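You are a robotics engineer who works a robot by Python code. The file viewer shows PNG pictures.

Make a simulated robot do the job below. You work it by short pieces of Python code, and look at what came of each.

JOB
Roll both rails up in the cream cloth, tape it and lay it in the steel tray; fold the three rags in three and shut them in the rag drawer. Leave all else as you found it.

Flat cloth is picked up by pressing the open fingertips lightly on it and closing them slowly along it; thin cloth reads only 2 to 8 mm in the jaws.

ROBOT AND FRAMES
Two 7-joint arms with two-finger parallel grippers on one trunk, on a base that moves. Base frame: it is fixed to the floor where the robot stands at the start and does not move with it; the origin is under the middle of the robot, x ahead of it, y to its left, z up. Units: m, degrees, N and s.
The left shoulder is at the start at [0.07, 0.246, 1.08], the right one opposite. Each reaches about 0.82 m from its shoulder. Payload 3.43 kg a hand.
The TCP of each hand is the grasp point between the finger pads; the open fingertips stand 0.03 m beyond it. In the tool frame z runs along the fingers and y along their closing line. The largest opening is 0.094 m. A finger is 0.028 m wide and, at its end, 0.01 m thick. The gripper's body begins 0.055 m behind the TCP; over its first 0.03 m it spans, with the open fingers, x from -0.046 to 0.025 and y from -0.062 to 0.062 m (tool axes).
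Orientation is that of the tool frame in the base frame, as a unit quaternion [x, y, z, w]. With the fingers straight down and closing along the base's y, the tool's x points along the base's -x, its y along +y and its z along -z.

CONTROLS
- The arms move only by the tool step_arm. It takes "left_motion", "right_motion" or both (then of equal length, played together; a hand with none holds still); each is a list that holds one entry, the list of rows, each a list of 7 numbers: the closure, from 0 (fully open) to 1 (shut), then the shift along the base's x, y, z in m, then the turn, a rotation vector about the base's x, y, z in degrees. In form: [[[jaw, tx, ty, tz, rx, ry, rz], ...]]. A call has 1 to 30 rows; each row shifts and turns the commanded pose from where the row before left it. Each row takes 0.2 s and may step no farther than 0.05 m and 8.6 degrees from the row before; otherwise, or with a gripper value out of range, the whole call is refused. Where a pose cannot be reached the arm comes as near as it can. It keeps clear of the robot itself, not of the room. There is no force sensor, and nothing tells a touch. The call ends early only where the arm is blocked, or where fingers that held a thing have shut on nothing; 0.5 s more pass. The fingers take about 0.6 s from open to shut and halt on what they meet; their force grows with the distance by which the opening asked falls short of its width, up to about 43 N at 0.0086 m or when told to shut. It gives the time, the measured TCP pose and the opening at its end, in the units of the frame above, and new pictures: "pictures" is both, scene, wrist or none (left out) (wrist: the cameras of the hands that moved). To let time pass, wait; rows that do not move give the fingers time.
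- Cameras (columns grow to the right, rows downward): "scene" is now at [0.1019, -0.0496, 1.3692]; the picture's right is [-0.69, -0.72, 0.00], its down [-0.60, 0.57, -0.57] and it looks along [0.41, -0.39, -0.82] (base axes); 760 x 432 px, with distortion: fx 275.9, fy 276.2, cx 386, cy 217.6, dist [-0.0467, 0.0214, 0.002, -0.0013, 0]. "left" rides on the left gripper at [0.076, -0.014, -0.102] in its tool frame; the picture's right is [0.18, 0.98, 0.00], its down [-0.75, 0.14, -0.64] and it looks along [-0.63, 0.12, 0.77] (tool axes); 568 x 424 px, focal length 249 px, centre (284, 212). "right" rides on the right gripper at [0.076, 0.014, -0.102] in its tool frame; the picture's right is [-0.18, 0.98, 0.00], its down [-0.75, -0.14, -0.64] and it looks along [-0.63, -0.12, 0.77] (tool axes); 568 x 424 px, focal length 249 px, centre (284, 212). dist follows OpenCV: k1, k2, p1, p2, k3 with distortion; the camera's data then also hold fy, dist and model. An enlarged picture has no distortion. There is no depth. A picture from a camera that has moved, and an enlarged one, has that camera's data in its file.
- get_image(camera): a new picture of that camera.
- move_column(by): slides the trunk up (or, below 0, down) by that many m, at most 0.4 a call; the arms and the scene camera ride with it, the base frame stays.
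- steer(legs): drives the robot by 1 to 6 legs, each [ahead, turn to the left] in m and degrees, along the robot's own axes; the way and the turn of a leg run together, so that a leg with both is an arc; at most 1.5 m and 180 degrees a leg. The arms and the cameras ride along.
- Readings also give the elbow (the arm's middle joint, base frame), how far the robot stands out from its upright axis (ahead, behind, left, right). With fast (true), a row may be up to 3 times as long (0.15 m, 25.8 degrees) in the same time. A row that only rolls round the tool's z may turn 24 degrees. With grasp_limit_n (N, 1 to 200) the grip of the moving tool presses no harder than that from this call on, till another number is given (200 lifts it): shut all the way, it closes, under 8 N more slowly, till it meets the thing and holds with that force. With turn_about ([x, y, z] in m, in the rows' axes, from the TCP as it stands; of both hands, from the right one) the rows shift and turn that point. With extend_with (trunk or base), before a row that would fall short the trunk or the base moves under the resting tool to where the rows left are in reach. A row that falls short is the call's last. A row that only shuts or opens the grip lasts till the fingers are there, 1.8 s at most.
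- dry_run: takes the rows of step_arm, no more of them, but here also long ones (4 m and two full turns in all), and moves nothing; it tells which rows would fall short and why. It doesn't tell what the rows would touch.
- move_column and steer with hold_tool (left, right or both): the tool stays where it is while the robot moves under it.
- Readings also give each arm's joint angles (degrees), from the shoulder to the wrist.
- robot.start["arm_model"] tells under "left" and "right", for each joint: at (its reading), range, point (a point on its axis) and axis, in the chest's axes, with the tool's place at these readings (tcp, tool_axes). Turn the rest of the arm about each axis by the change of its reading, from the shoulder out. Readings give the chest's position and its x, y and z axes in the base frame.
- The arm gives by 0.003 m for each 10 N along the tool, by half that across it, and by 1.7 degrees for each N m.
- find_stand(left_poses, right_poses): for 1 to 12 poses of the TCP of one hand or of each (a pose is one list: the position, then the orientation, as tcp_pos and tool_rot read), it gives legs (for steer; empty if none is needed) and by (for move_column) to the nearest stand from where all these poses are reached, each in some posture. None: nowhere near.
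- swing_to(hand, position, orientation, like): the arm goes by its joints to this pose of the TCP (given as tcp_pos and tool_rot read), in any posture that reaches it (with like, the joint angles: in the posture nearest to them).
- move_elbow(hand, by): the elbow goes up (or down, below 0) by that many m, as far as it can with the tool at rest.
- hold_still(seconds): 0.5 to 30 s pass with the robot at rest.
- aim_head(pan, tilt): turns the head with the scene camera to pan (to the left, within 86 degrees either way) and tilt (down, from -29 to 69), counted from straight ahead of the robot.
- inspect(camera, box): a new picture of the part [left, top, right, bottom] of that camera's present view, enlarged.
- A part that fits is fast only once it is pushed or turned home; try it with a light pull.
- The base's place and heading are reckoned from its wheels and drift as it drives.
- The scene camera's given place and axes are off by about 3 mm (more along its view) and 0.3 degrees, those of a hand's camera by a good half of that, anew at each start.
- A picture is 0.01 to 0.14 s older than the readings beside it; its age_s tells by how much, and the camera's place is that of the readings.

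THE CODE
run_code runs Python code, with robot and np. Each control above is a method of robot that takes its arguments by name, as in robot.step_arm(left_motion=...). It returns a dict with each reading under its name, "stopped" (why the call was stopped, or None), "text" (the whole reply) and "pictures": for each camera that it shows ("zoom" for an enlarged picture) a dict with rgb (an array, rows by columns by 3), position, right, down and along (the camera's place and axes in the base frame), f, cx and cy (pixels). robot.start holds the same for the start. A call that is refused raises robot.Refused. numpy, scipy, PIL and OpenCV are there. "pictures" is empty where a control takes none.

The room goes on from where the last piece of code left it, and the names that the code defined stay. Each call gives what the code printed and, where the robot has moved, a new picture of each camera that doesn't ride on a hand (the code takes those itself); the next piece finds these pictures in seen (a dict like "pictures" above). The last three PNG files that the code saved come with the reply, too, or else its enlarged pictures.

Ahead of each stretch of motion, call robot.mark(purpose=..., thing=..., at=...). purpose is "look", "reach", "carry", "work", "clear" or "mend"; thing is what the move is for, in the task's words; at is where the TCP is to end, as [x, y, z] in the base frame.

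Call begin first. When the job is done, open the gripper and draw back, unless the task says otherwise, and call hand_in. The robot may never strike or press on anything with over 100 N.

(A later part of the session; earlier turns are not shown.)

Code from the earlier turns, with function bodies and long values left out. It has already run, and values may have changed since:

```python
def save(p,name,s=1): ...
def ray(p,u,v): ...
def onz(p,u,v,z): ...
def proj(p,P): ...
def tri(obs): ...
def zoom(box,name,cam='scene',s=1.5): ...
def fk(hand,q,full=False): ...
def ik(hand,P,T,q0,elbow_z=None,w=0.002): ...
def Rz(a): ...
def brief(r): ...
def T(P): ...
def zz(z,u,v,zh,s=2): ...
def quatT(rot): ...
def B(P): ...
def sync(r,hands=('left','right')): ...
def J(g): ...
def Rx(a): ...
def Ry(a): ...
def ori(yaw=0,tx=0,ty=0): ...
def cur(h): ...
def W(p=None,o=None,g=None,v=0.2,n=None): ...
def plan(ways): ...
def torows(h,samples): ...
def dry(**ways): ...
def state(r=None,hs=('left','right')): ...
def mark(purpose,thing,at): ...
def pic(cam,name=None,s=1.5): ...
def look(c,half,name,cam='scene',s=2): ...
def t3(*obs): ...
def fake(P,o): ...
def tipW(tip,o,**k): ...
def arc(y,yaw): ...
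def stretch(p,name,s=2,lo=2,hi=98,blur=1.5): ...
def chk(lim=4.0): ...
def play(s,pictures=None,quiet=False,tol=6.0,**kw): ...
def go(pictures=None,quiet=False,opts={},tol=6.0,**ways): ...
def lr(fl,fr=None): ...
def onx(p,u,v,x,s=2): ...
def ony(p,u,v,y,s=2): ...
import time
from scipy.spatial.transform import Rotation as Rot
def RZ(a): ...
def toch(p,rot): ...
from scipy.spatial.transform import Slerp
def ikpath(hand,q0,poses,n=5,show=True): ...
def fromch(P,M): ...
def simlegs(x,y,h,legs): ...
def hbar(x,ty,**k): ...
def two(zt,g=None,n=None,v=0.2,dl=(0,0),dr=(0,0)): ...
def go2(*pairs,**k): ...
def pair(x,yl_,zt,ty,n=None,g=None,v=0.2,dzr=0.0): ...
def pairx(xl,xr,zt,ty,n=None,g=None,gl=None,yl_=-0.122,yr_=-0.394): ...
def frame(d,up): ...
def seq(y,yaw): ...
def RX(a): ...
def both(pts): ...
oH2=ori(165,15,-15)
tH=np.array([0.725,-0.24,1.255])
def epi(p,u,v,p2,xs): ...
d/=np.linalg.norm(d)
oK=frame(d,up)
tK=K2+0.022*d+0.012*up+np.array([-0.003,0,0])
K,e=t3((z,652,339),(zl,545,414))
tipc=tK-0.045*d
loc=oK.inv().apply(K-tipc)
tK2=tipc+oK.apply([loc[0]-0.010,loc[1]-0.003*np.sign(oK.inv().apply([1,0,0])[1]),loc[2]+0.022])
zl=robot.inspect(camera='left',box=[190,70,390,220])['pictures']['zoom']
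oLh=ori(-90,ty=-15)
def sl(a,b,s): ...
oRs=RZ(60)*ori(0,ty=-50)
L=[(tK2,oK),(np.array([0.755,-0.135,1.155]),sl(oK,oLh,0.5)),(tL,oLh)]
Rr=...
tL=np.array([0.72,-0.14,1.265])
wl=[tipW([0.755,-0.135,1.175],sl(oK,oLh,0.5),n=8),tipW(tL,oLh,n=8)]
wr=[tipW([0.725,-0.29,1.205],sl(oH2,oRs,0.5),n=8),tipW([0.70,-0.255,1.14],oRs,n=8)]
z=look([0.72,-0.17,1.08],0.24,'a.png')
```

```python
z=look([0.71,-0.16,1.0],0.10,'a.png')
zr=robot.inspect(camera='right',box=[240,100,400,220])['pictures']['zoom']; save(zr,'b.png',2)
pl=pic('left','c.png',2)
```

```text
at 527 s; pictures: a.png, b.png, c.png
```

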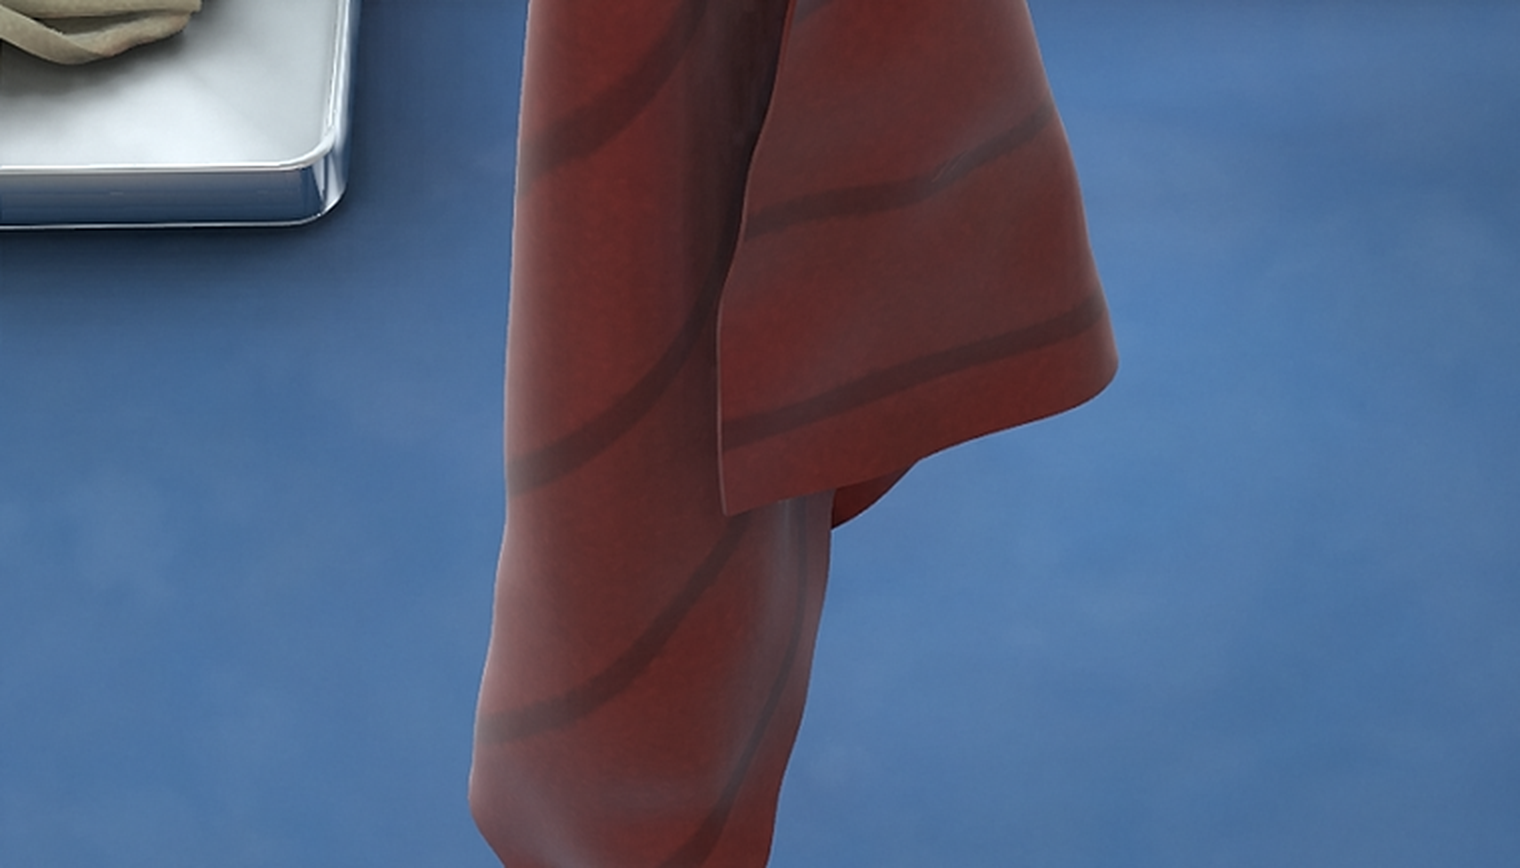

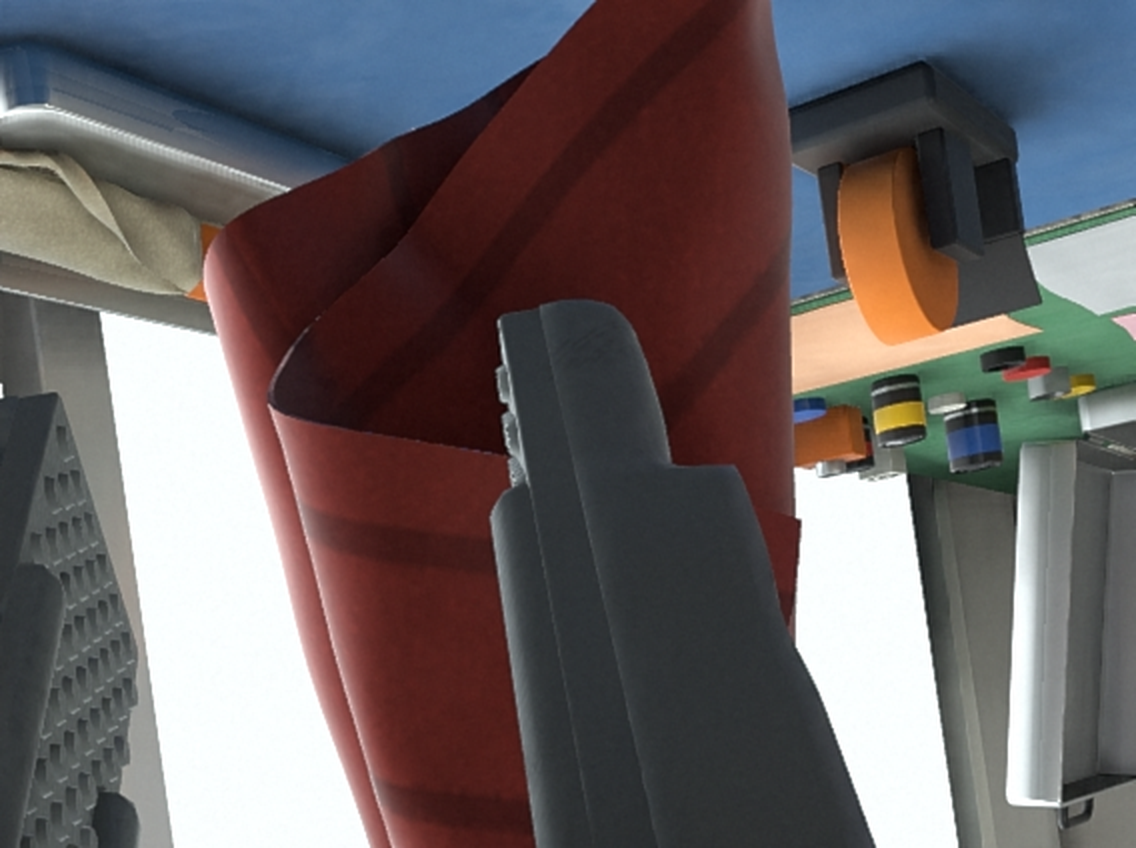

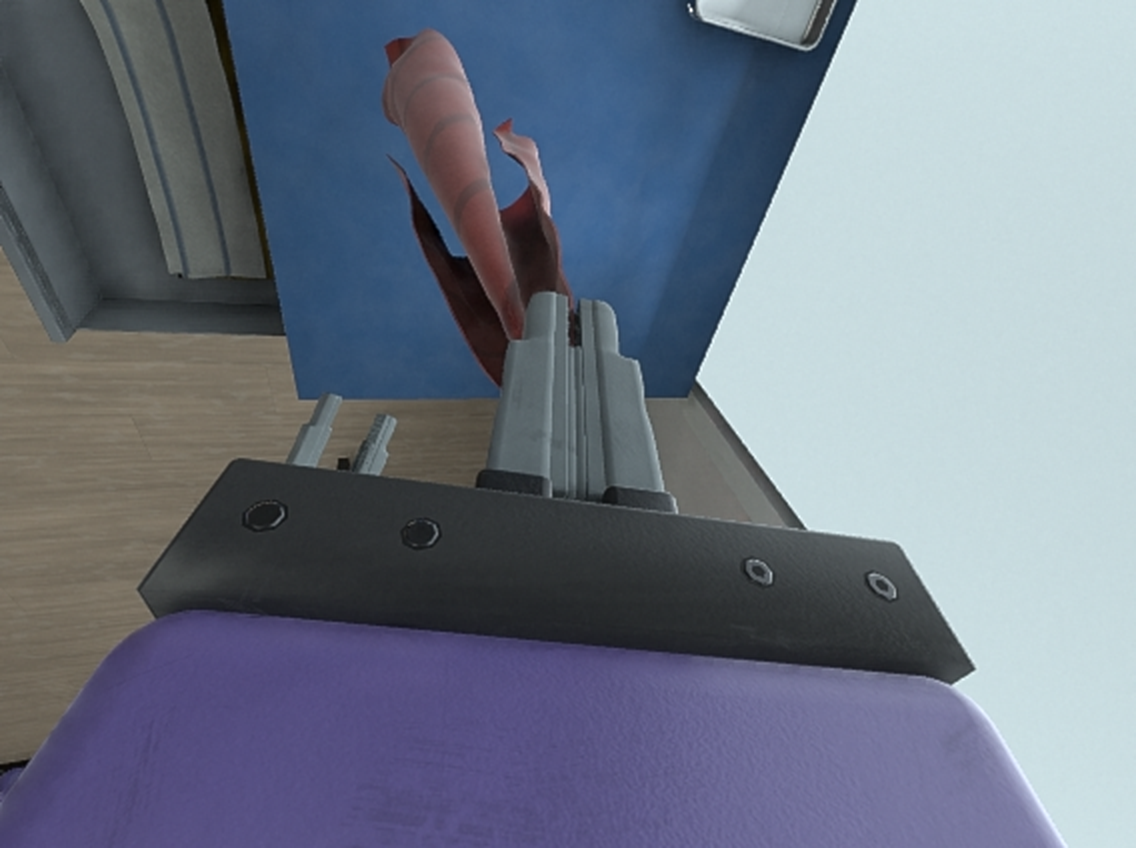

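```python
K1,e=t3((z,727,515),(zr,801,520),(pl,388,154));print(K1,e)
Hh,e=t3((z,1116,375),(zr,270,400));print(Hh,e, np.degrees(np.arctan2(*(Hh-K1)[[1,0]])))
epi(z,850,486,zr,[0.675,0.68,0.685,0.69,0.695])
ql=[139.7, 12.0, 60.6, 74.2, -20.7, -100.2, -6.9]
for yaw in (10,20,30):
    q=ikpath('left',ql,[(tL,oLh),(np.array([0.72,-0.15,1.255]),ori(yaw,ty=-15))],n=8,show=False);print(yaw,np.round(q))
```

```text
[ 0.6661 -0.1539  1.0267] [0.0024, 0.003, 0.0019]
[ 0.7237 -0.2293  0.9961] [0.0047, 0.0047] -52.60241601005501
   [ 0.675 -0.176  1.019] [710. 470.]
   [ 0.68  -0.177  1.013] [679. 441.]
   [ 0.685 -0.177  1.006] [647. 412.]
   [ 0.69  -0.177  1.   ] [617. 384.]
   [ 0.695 -0.177  0.994] [587. 357.]
10 [153.  -0.  38.  74.  -1. -85.  75.]
20 [154.  -2.  36.  74.   2. -85.  83.]
30 [155.  -3.  34.  74.   4. -84.  92.]
at 527 s; pictures: none, as the robot has not moved
```

```python
oL2=RZ(122)*ori(-90,ty=-5); tL2=np.array([0.665,-0.12,1.245])
q=ikpath('left',ql,[(tL,oLh),(tL2,oL2)],n=4)
dry(left=[tipW(tL2,oL2,n=17)])
```

```text
[ 0.706 -0.135  1.26 ] [ 146.    7.   52.   74.  -12. -101.   20.] 0.0 [0.25 0.26 0.23]
[ 0.692 -0.13   1.255] [ 149.    2.   44.   72.   -0. -103.   47.] 0.0 [0.24 0.24 0.24]
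[ 0.679 -0.125  1.25 ] [ 152.   -2.   37.   72.   12. -105.   73.] 0.0 [0.23 0.22 0.24]
[ 0.665 -0.12   1.245] [ 155.   -4.   30.   74.   22. -105.   97.] 0.0 [0.22 0.21 0.25]
dry 17 rows: every row is in reach
at 527 s; pictures: scene
```

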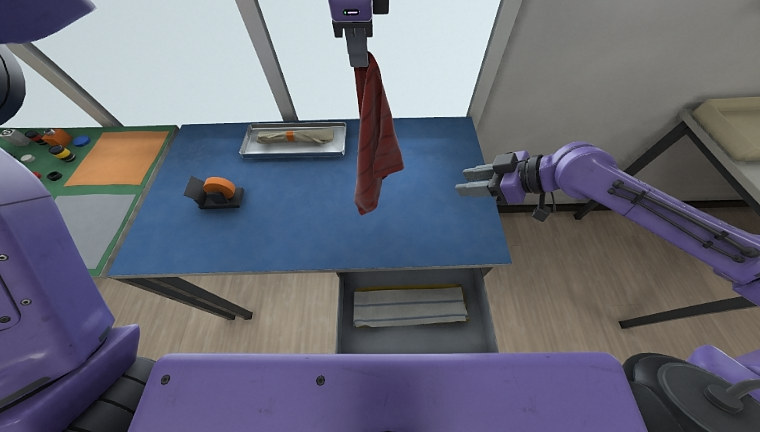

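```python
oRs2=RZ(48)*ori(0,ty=-65)
wl=[tipW(tL2,oL2,n=18)]; wr=[tipW([0.642,-0.245,1.03],oRs2,n=18)]
dry(left=wl,right=wr)
mark('reach','red rag',[0.625,-0.265,1.04])
r=go(left=wl,right=wr)
time.sleep(3)
z=look([0.69,-0.16,1.02],0.13,'a.png'); pr=pic('right','b.png',2); pl=pic('left','c.png',1.5)
```

```text
dry 18 rows: every row is in reach
t=531.2 left at [ 0.6654 -0.1217  1.2755] err [-1.014   0.5     0.6142] mm 0.3deg gap 0.0019 q [155.0, -3.8, 30.2, 74.3, 21.4, -104.5, 97.1] el [0.3875 0.0397 1.482 ] chest z 1.2313
t=531.2 right at [ 0.6229 -0.2646  1.043 ] err [-0.9435  0.6454  0.3215] mm 0.2deg gap 0.0357 q [42.5, 66.7, 117.1, 134.1, -132.8, -31.8, 37.6] el [ 0.3236 -0.6731  1.138 ] chest z 1.2313
at 535 s; pictures: scene, a.png, b.png, c.png
```

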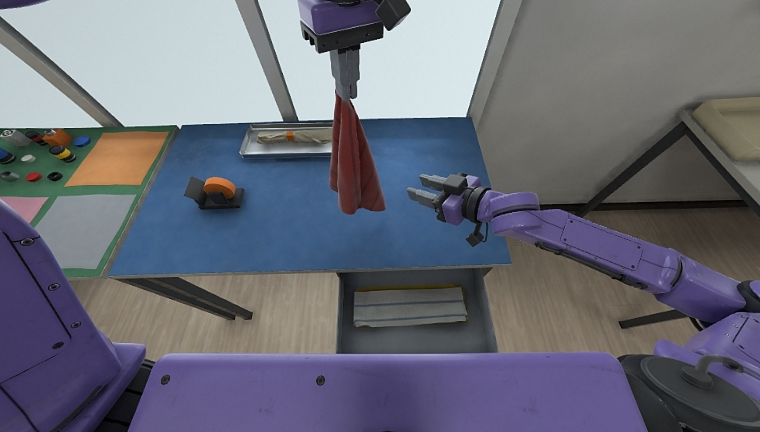

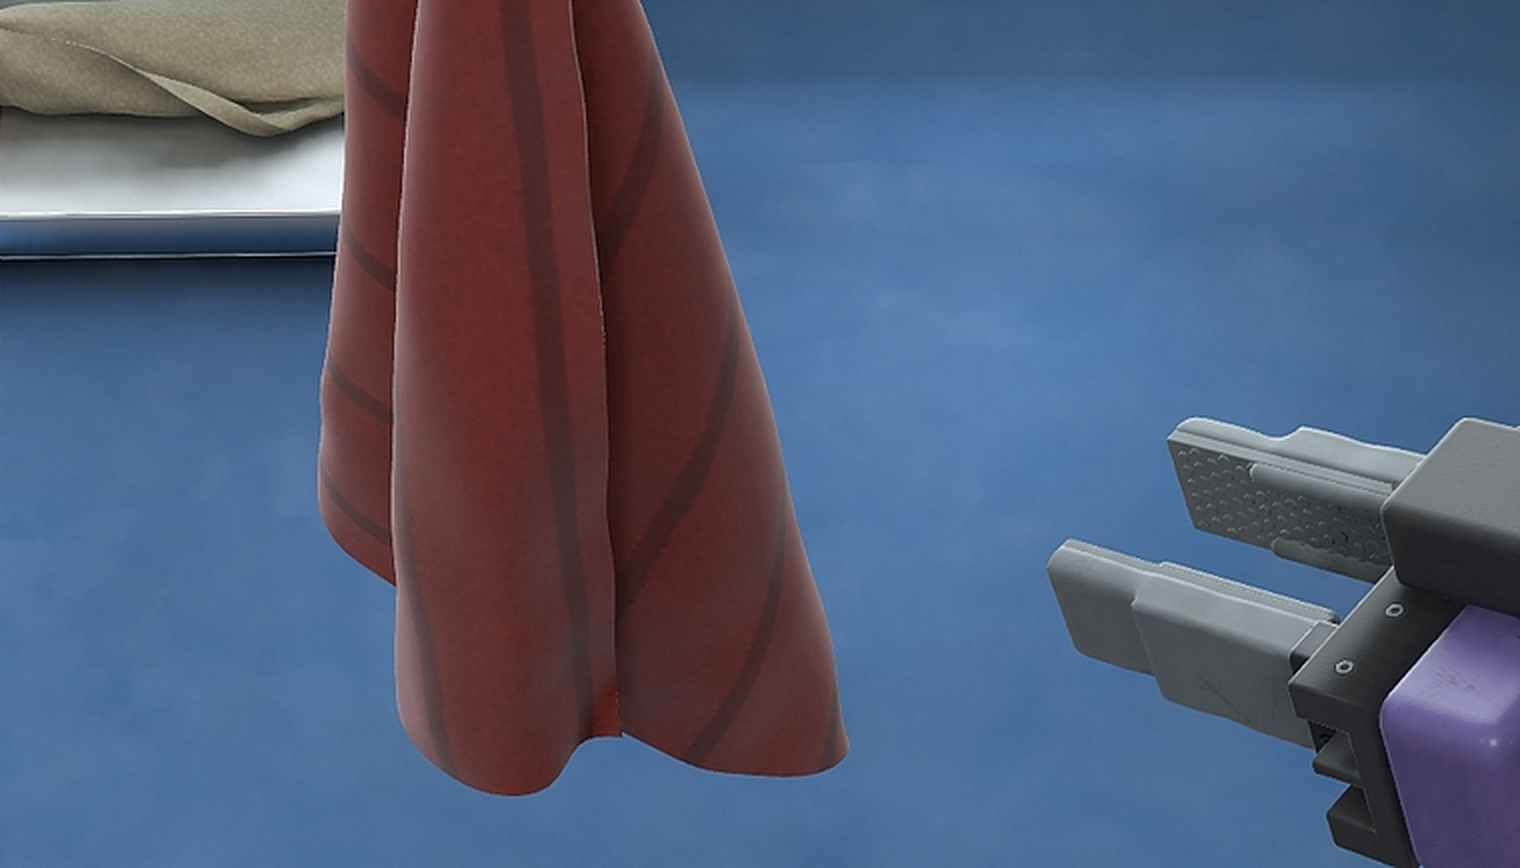

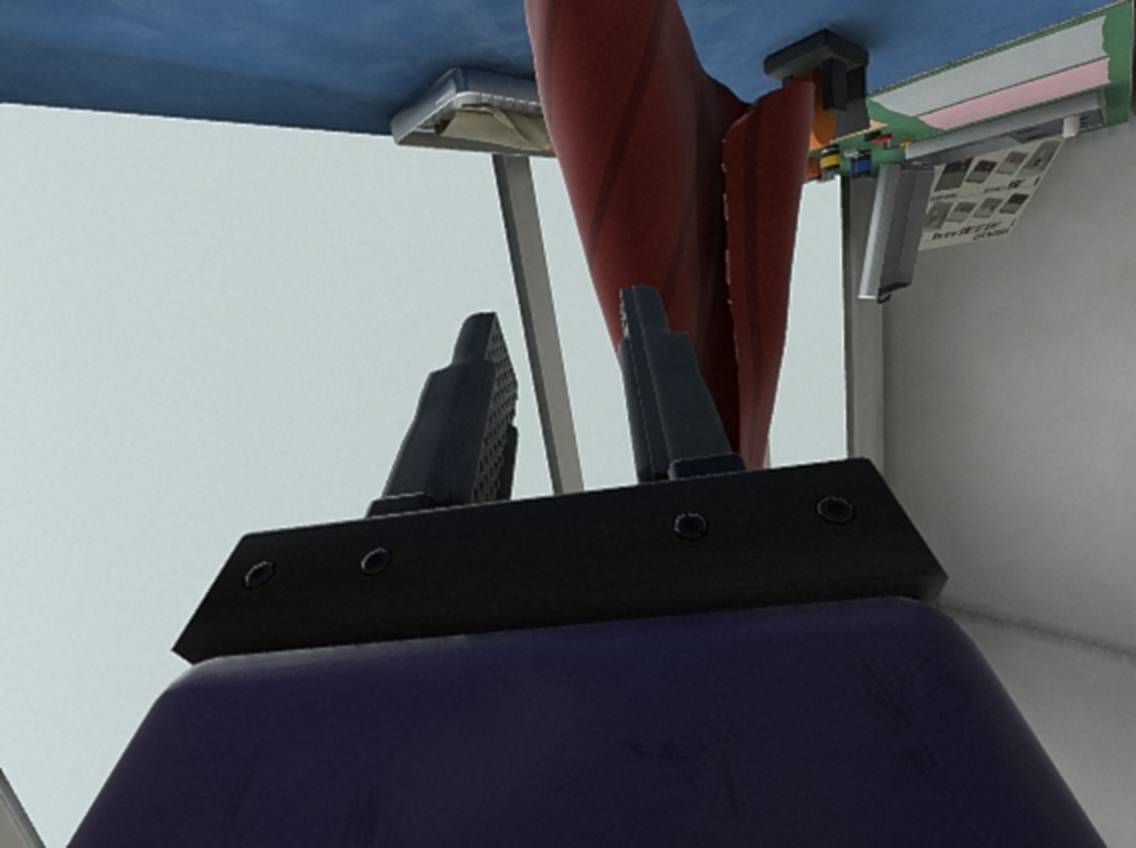

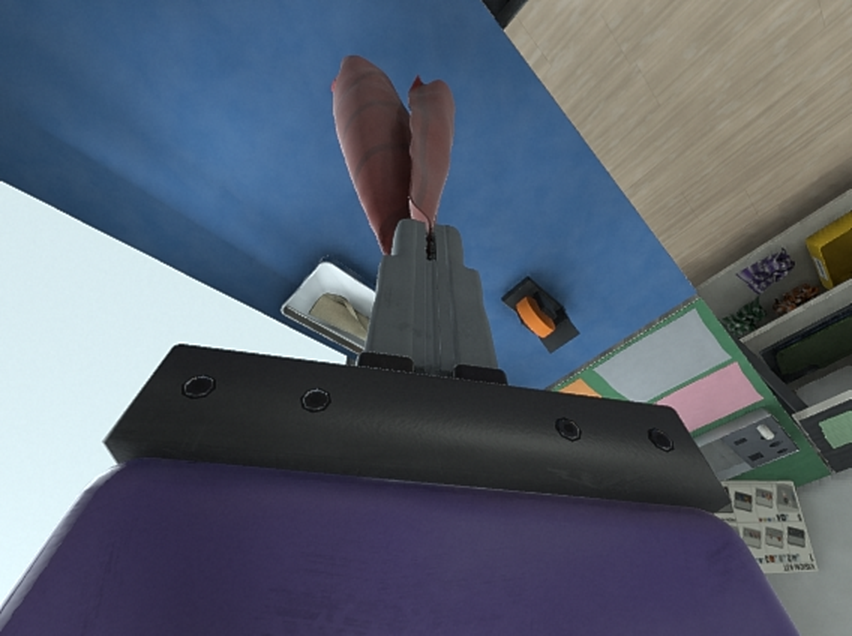

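```python
print('K3',t3((z,620,737),(pr,728,126),(pl,418*4/3,78*4/3)))
z=look([0.69,-0.13,1.10],0.2,'a.png')
zl=robot.inspect(camera='left',box=[170,20,370,170])['pictures']['zoom']; save(zl,'b.png',2)
zr=robot.inspect(camera='right',box=[200,0,460,195])['pictures']['zoom']; save(zr,'c.png',2)
for P in ([0.705,-0.16,1.005],[0.72,-0.12,1.0],[0.72,-0.14,1.0]): print(P,proj(z,B(P))*2,proj(zl,B(P))*2,proj(zr,B(P))*2)
```

```text
K3 (array([ 0.6403, -0.1222,  0.9565]), [0.0069, 0.0092, 0.003])
[0.705, -0.16, 1.005] [[868.1073 496.0386]] [[314.9788 330.1767]] [[424.8126 572.595 ]]
[0.72, -0.12, 1.0] [[774.6834 478.5211]] [[416.2749 488.3922]] [[485.5737 548.7403]]
[0.72, -0.14, 1.0] [[821.3584 477.3868]] [[350.9188 433.9818]] [[433.2091 554.5457]]
at 535 s; pictures: a.png, b.png, c.png
```

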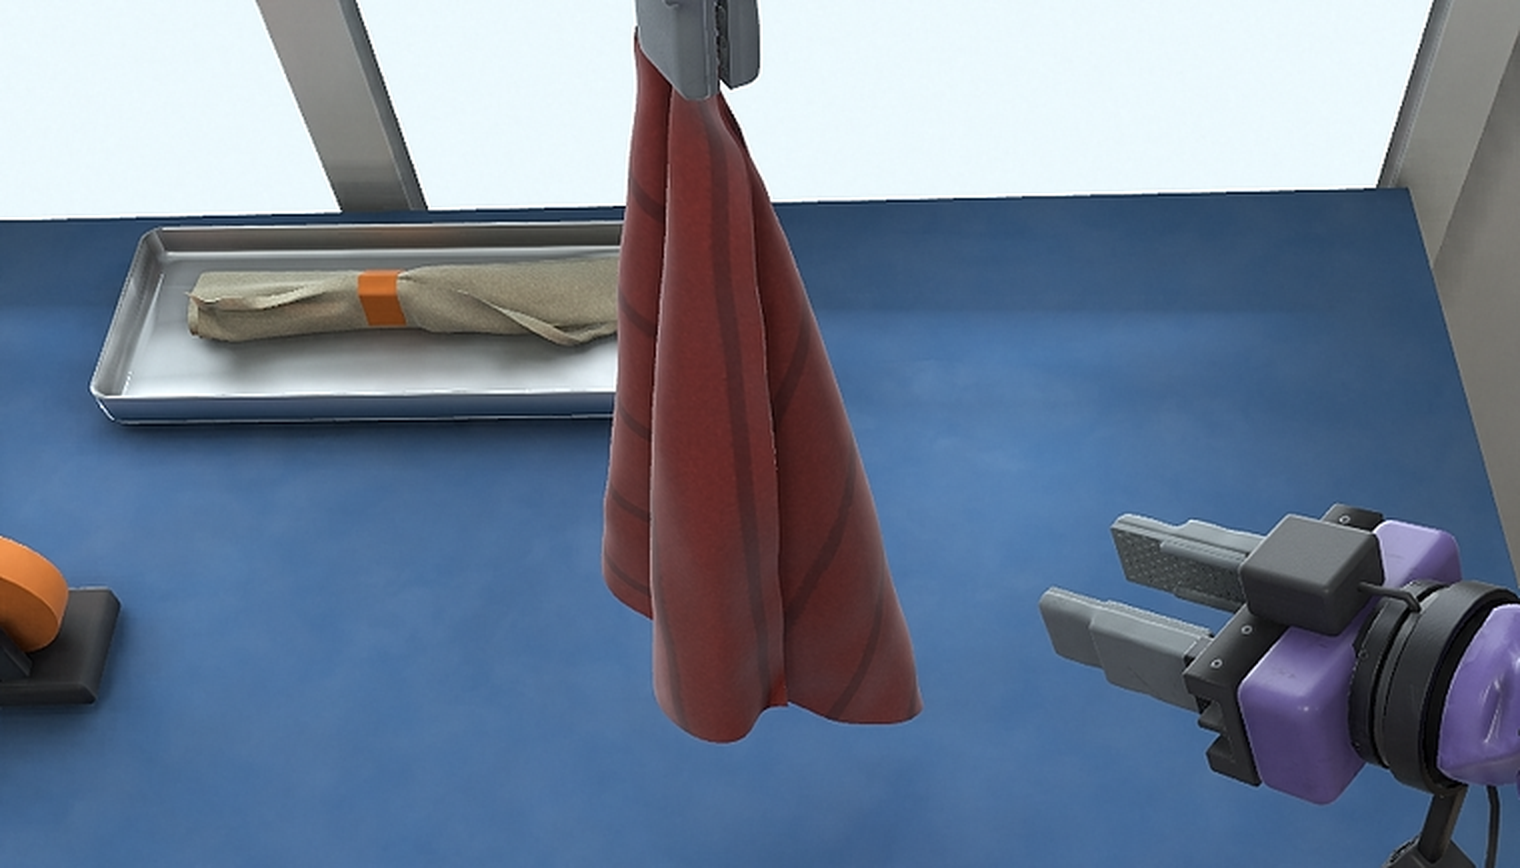

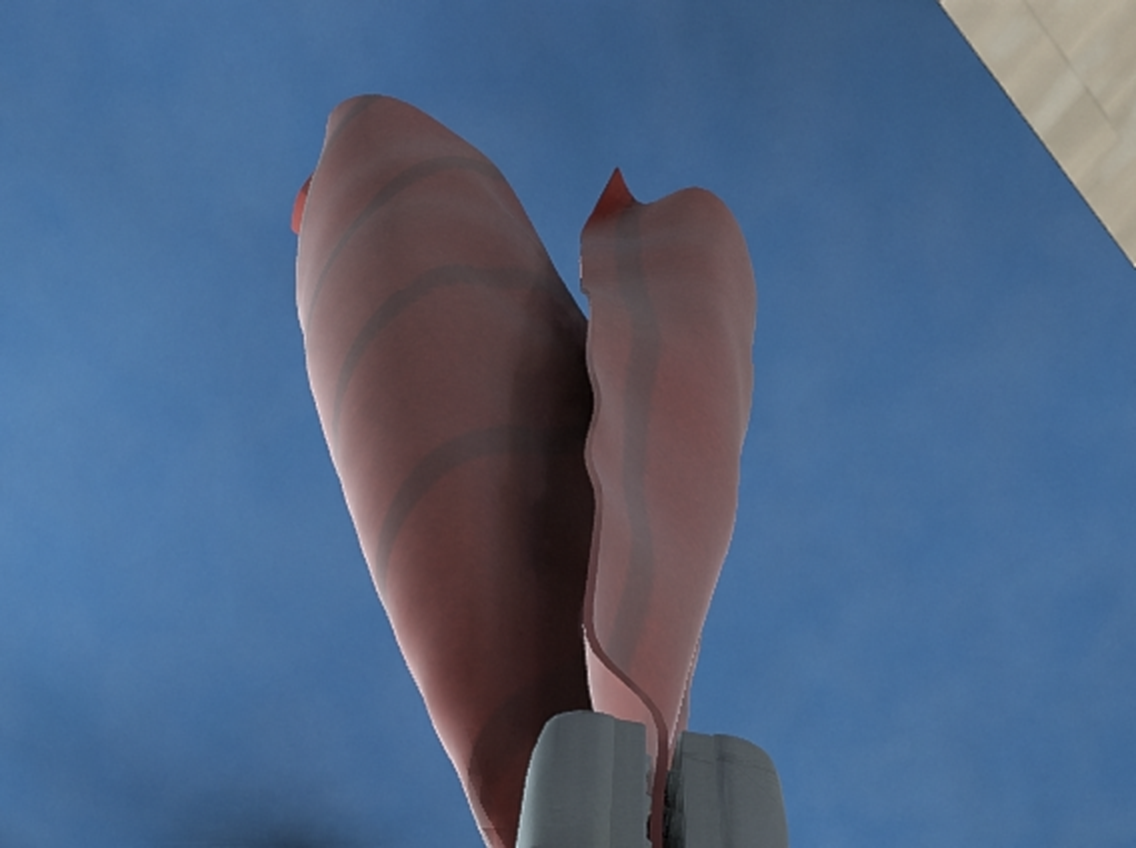

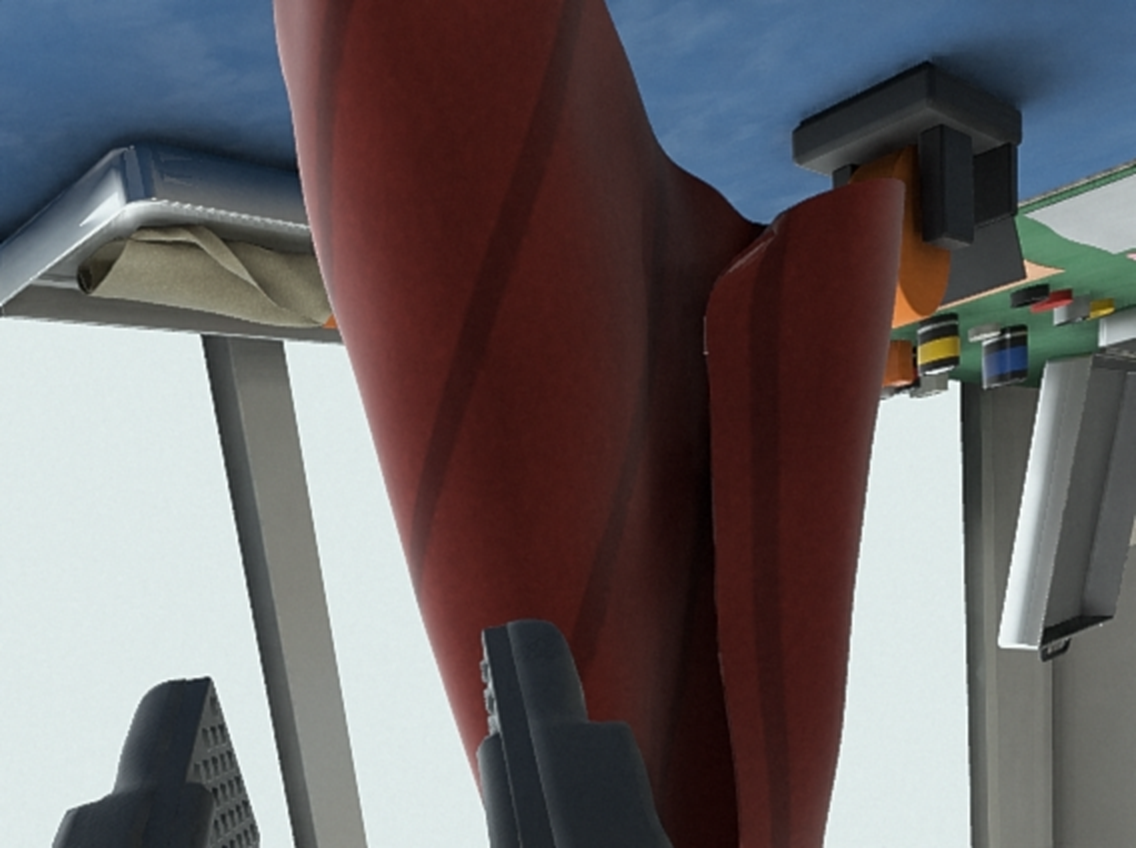

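```python
oL3=RZ(88)*ori(-90,ty=-18); tL3=np.array([0.68,-0.115,1.245])
wl=[tipW(tL3,oL3,n=9)]
q=ikpath('left',[155.0, -3.8, 30.2, 74.3, 21.4, -104.5, 97.1],[(tL2,oL2),(tL3,oL3)],n=2)
mark('carry','red rag',tL3-0.03*oL3.apply([0,0,1]))
r=go(left=wl)
time.sleep(3)
z=look([0.69,-0.15,1.02],0.13,'a.png'); pr=pic('right','b.png',2); pl=pic('left','c.png',2)
```

```text
[ 0.673 -0.118  1.245] [ 151.   -6.   33.   69.   18. -112.   87.] 0.0 [0.23 0.2  0.24]
[ 0.68  -0.115  1.245] [ 149.   -7.   36.   67.   11. -116.   75.] 0.0 [0.24 0.19 0.23]
t=536.8 left at [ 0.6788 -0.1235  1.2727] err [-0.8581  0.7606 -0.8317] mm 0.2deg gap 0.0019 q [149.1, -7.0, 36.2, 67.5, 11.4, -115.6, 75.0] el [0.4089 0.0199 1.463 ] chest z 1.2302
at 537 s; pictures: scene, a.png, b.png, c.png
```

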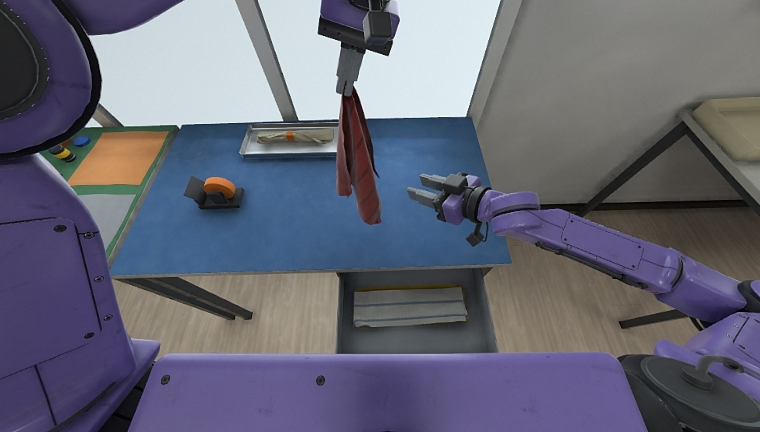

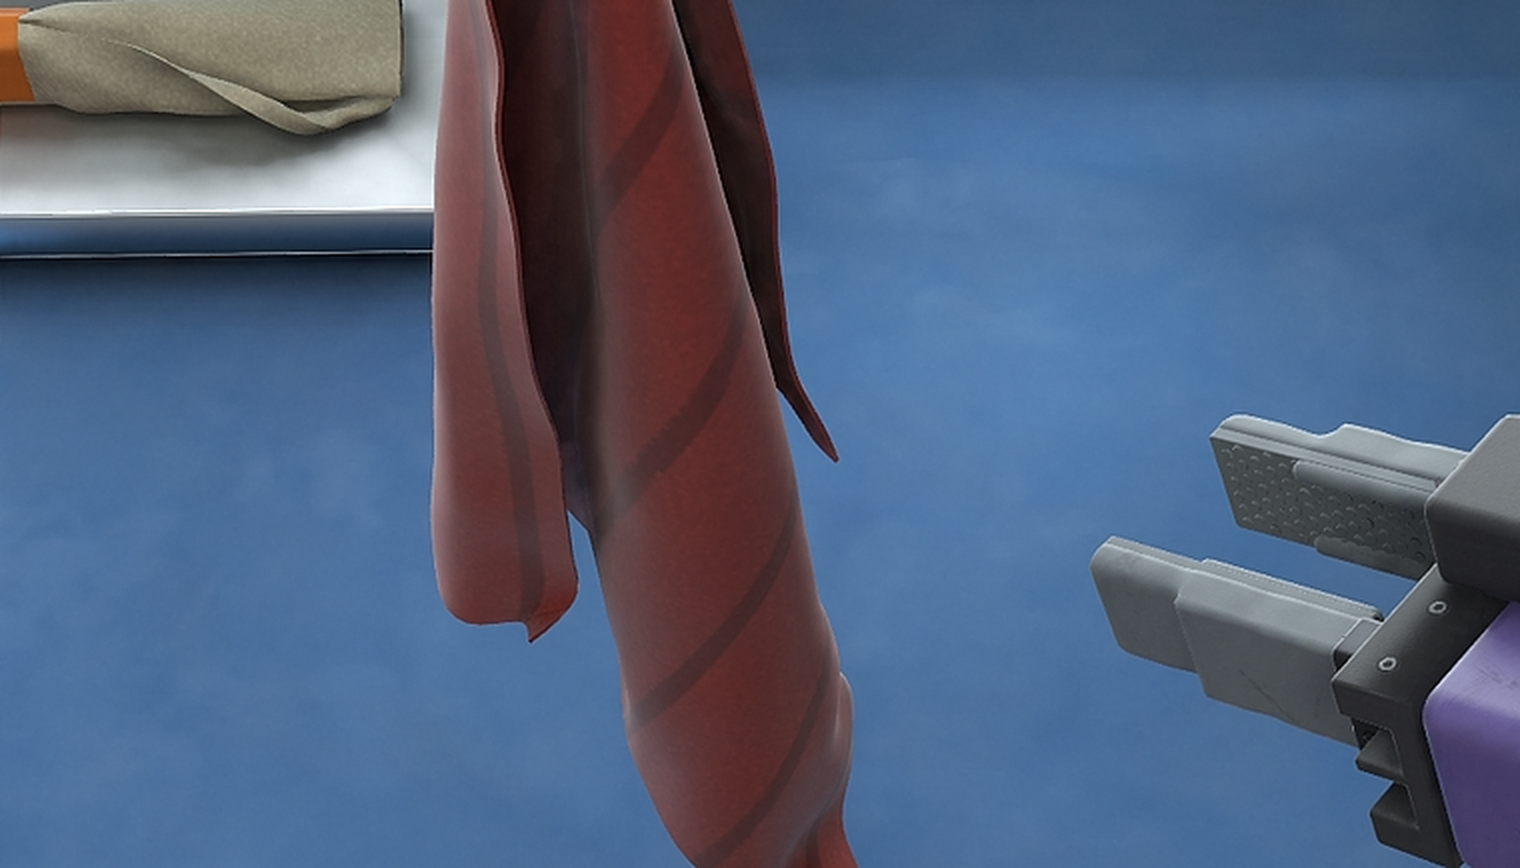

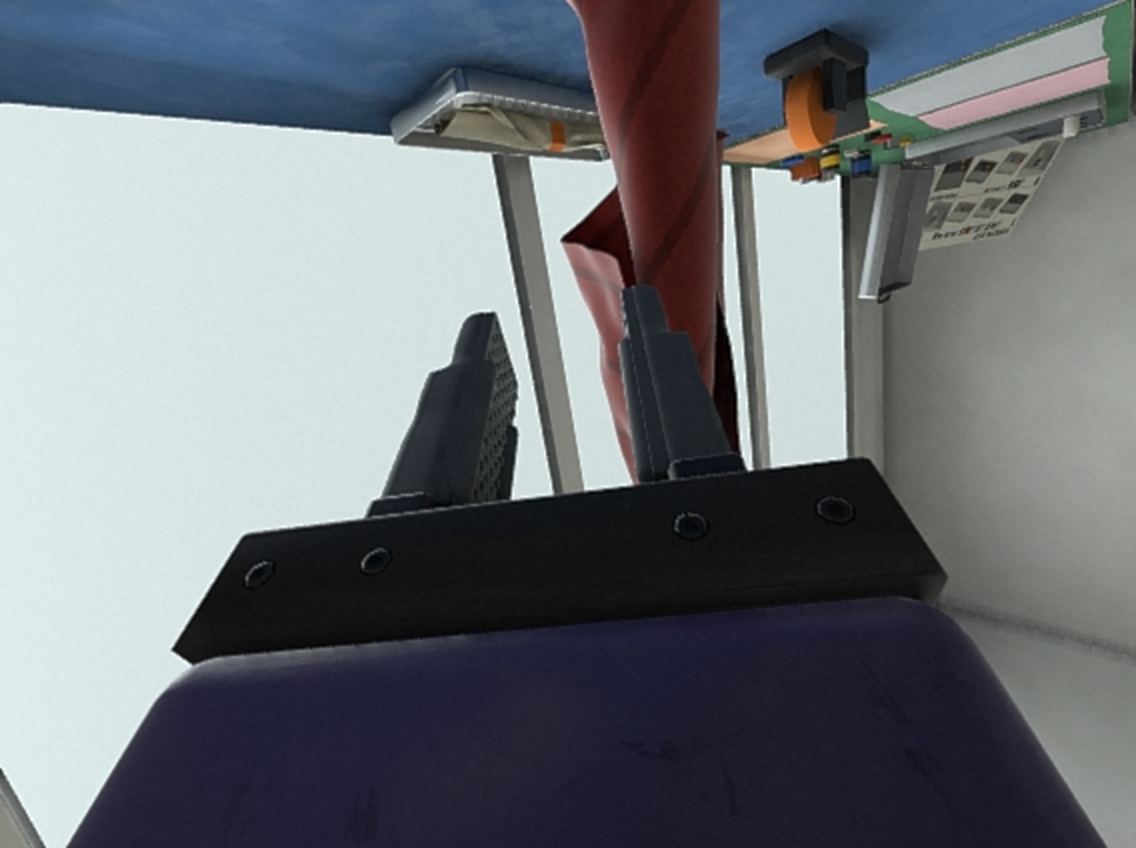

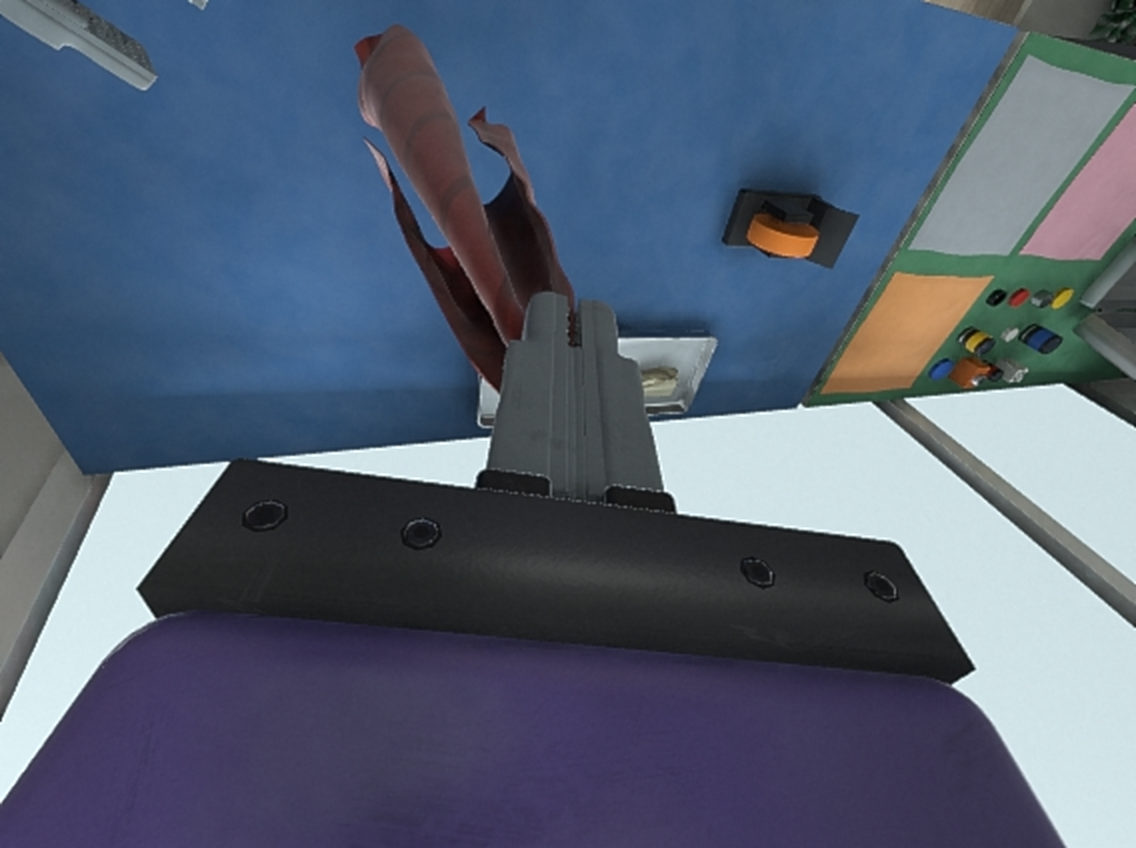

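```python
time.sleep(2)
z=look([0.695,-0.16,1.02],0.07,'a.png')
zr=robot.inspect(camera='right',box=[255,80,365,162])['pictures']['zoom']; save(zr,'b.png',2)
zl=robot.inspect(camera='left',box=[150,50,270,140])['pictures']['zoom']; save(zl,'c.png',2)
```

```text
at 537 s; pictures: a.png, b.png, c.png
```

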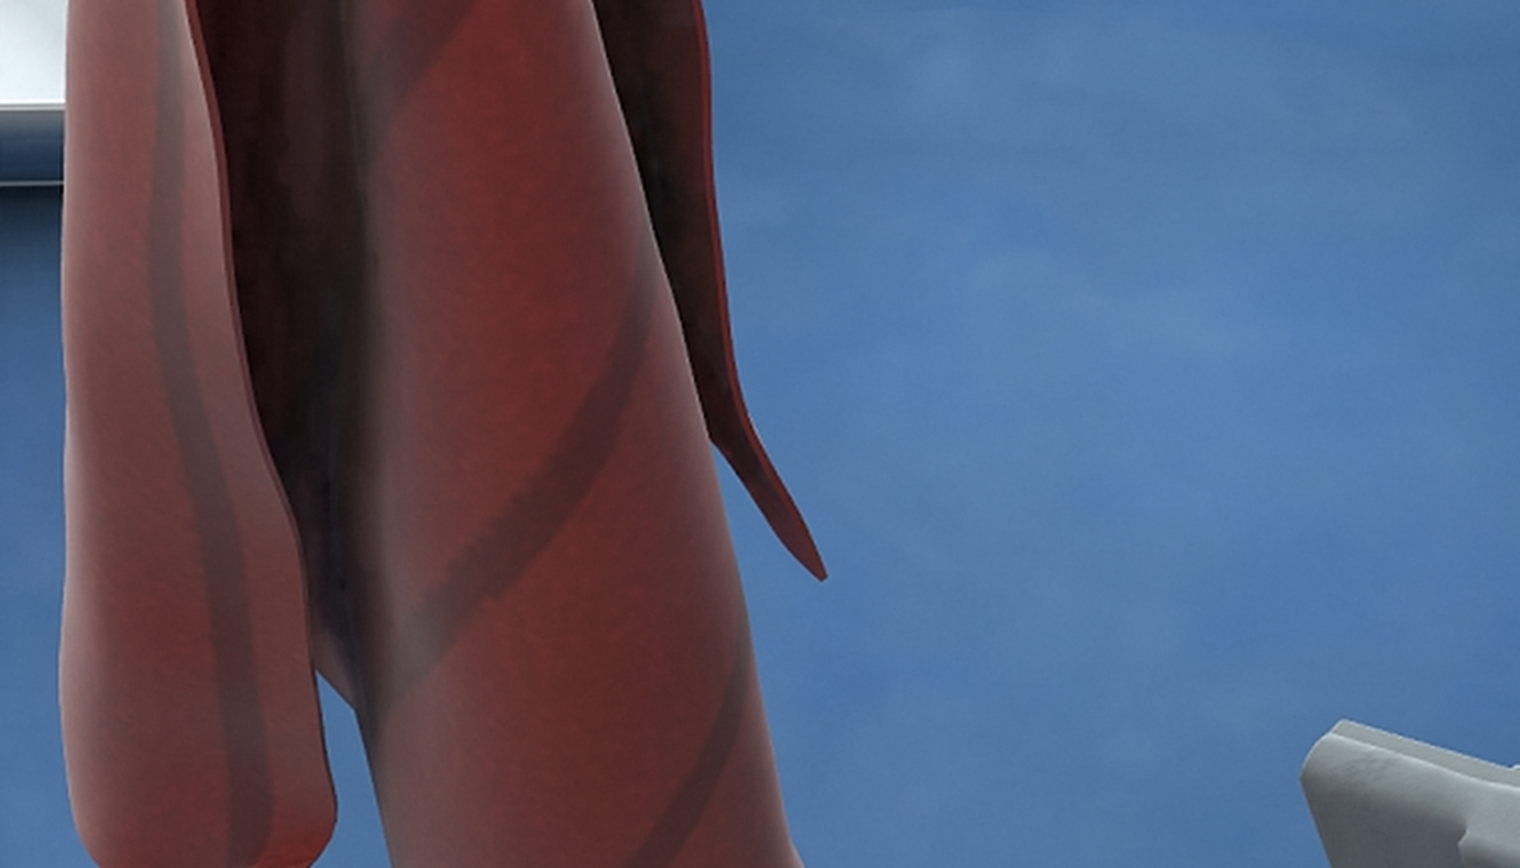

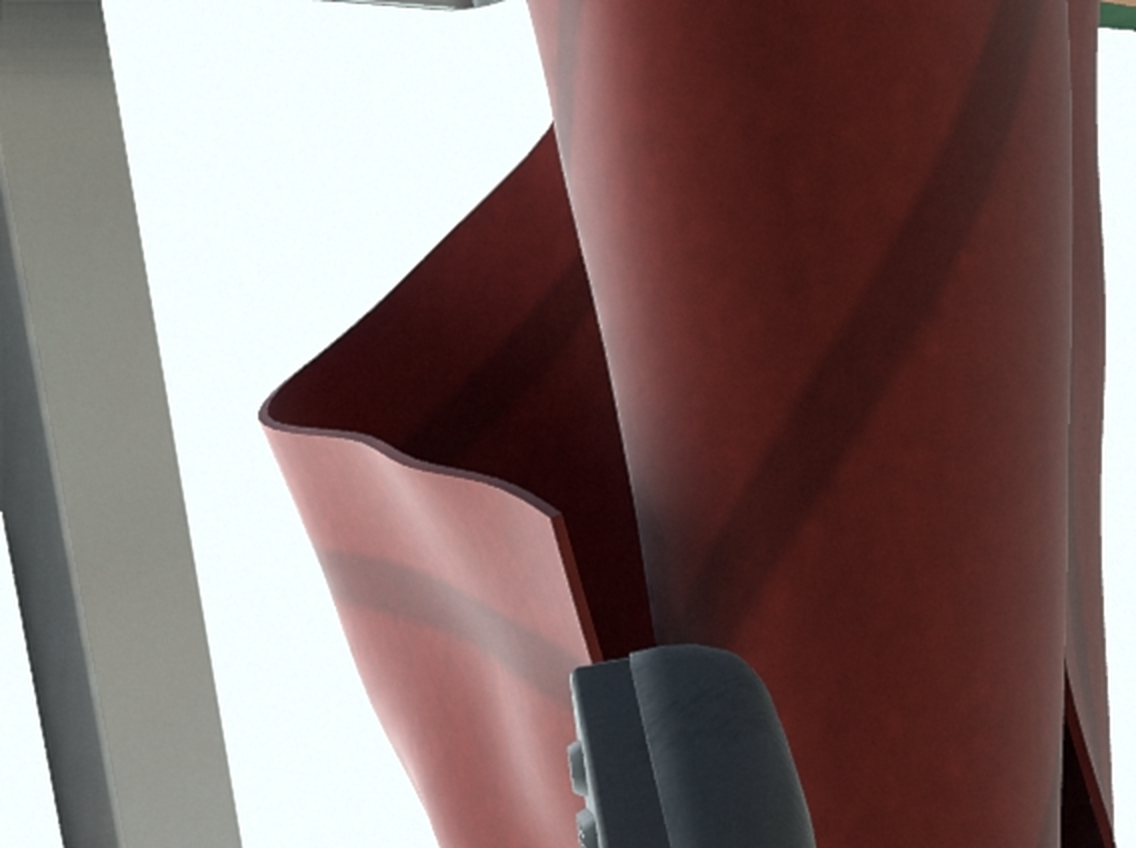

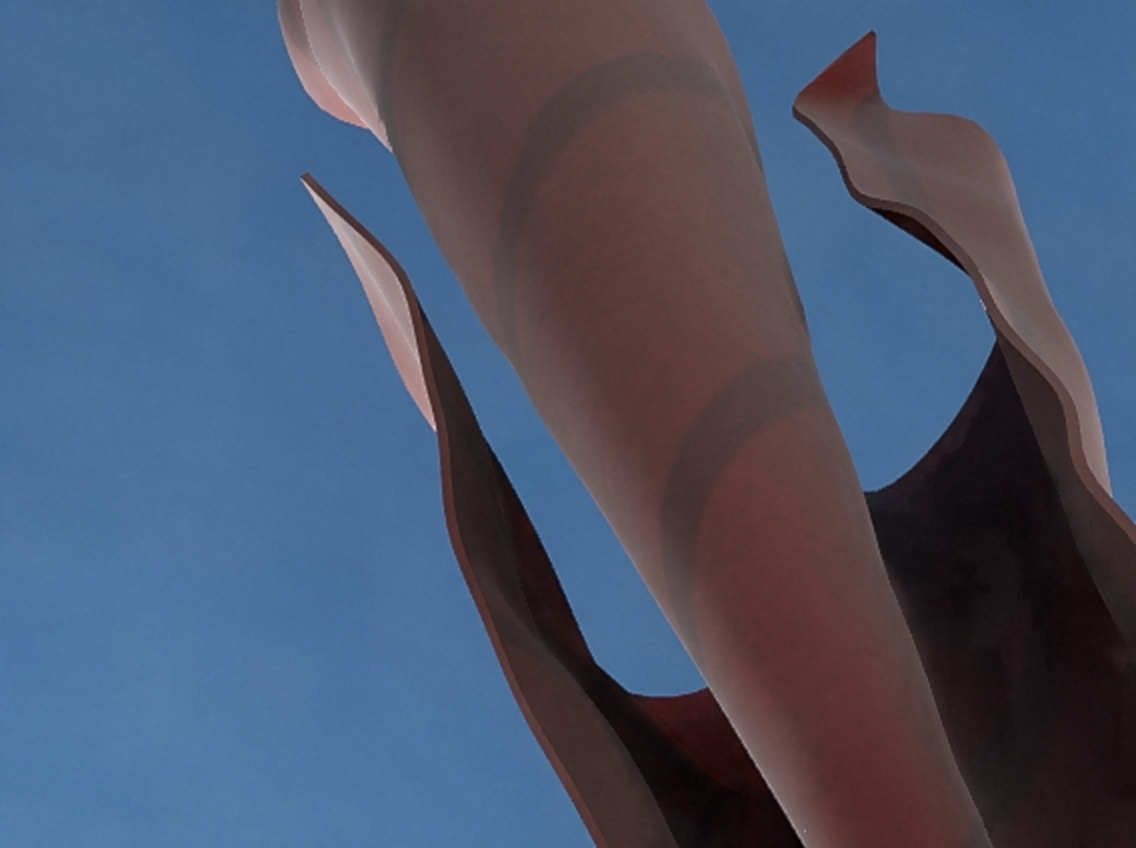

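```python
K1,e=t3((z,824,579),(zr,557,515),(zl,305,176));print('K1',K1,e)
print('hem at z(715,440)');epi(z,715,440,zr,[0.70,0.705,0.71,0.715,0.72,0.725])
print('side bend',t3((z,738,400),(zl,405,278)),t3((z,706,60),(zl,455,540)))
print('lobe silhouette'); 
for uv,uv2 in [((650,270),(700,620)),((742,640),(600,300))]:
    print(t3((z,*uv),(zr,*uv2)))
for x in (0.66,0.67,0.68): print(onx(z,742,600,x),onx(z,700,400,x))
```

```text
K1 [ 0.6822 -0.1674  1.0053] [0.0017, 0.0013, 0.0009]
hem at z(715,440)
   [ 0.7   -0.154  1.01 ] [526. 574.]
   [ 0.705 -0.153  1.004] [480. 517.]
   [ 0.71  -0.153  0.998] [434. 461.]
   [ 0.715 -0.153  0.992] [390. 406.]
   [ 0.72  -0.153  0.986] [346. 352.]
   [ 0.725 -0.153  0.98 ] [303. 299.]
side bend (array([ 0.6864, -0.1567,  1.0341]), [0.0006, 0.0006]) (array([ 0.7021, -0.1545,  1.0783]), [0.0007, 0.0007])
lobe silhouette
(array([ 0.7035, -0.1398,  1.0238]), [0.0122, 0.0122])
(array([ 0.6839, -0.1564,  0.9883]), [0.0005, 0.0005])
[ 0.66   -0.1573  1.0272] [ 0.66   -0.1536  1.0657]
[ 0.67   -0.1569  1.0143] [ 0.67   -0.1532  1.0538]
[ 0.68   -0.1566  1.0014] [ 0.68   -0.1528  1.0419]
at 537 s; pictures: none, as the robot has not moved
```

```python
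az=np.radians(36); d=np.array([np.cos(az),np.sin(az),-0.24]);d/=np.linalg.norm(d)
up=np.array([0.12,0.28,0.95]);up-=up@d*d;up/=np.linalg.norm(up)
oA=frame(d,up); yA=oA.apply([0,1,0]); print(yA)
tA=K1+0.022*d+0.010*up-0.005*yA*np.sign(yA[1]); print(tA)
qr=[42.5, 66.7, 117.1, 134.1, -132.8, -31.8, 37.6]
q=ikpath('right',qr,[(np.array([0.642,-0.245,1.03]),oRs2),(tA-0.05*d,oA),(tA,oA)],n=3)
dry(right=[tipW(tA-0.05*d,oA,g=0.028),tipW(tA,oA)])
```

```text
[-0.6101  0.7776 -0.1521]
[ 0.7035 -0.1561  1.0106]
[ 0.649 -0.225  1.027] [  35.   60.  122.  134. -148.  -37.   46.] 0.0 [ 0.18 -0.48 -0.13]
[ 0.657 -0.205  1.025] [  29.   52.  124.  132. -161.  -41.   50.] 0.0 [ 0.18 -0.46 -0.17]
[ 0.664 -0.185  1.022] [   7.   32.  141.  129. -163.  -43.   27.] 0.0 [ 0.13 -0.38 -0.25]
[ 0.677 -0.175  1.018] [  10.   29.  139.  126. -163.  -43.   26.] 0.0 [ 0.14 -0.37 -0.25]
[ 0.69  -0.166  1.014] [  12.   27.  138.  122. -163.  -43.   25.] 0.0 [ 0.15 -0.36 -0.26]
[ 0.703 -0.156  1.011] [  14.   24.  138.  119. -163.  -42.   24.] 0.0 [ 0.16 -0.35 -0.26]
dry 5 rows: every row is in reach
at 537 s; pictures: scene
```

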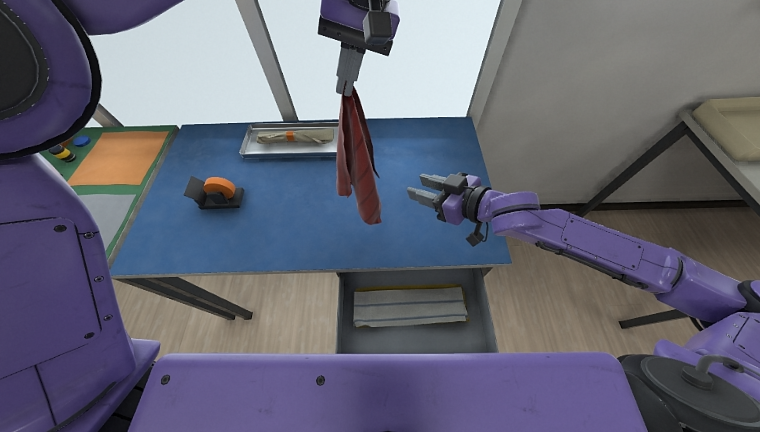

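```python
az=np.radians(42); d=np.array([np.cos(az),np.sin(az),-0.29]);d/=np.linalg.norm(d)
up=np.array([0.12,0.28,0.95]);up-=up@d*d;up/=np.linalg.norm(up)
oA=frame(d,up); yA=oA.apply([0,1,0])
tA=K1+0.022*d+0.010*up-0.006*yA
tipc=tA-0.042*d
mark('reach','red rag',tA-0.03*d)
r=go(right=[tipW(tipc,oA,g=0.028,n=6)])
z=look([0.685,-0.165,1.02],0.07,'a.png')
zr=robot.inspect(camera='right',box=[200,70,400,220])['pictures']['zoom']; save(zr,'b.png',2)
zl=robot.inspect(camera='left',box=[130,20,290,140])['pictures']['zoom']; save(zl,'c.png',2)
```

```text
t=539.0 right at [ 0.6509 -0.1999  1.0291] err [-0.9435  1.1197 -0.4173] mm 0.4deg gap 0.0296 q [31.6, 47.0, 121.2, 126.5, -161.9, -37.2, 46.6] el [ 0.3476 -0.6129  1.054 ] chest z 1.2302
at 539 s; pictures: scene, a.png, b.png, c.png
```

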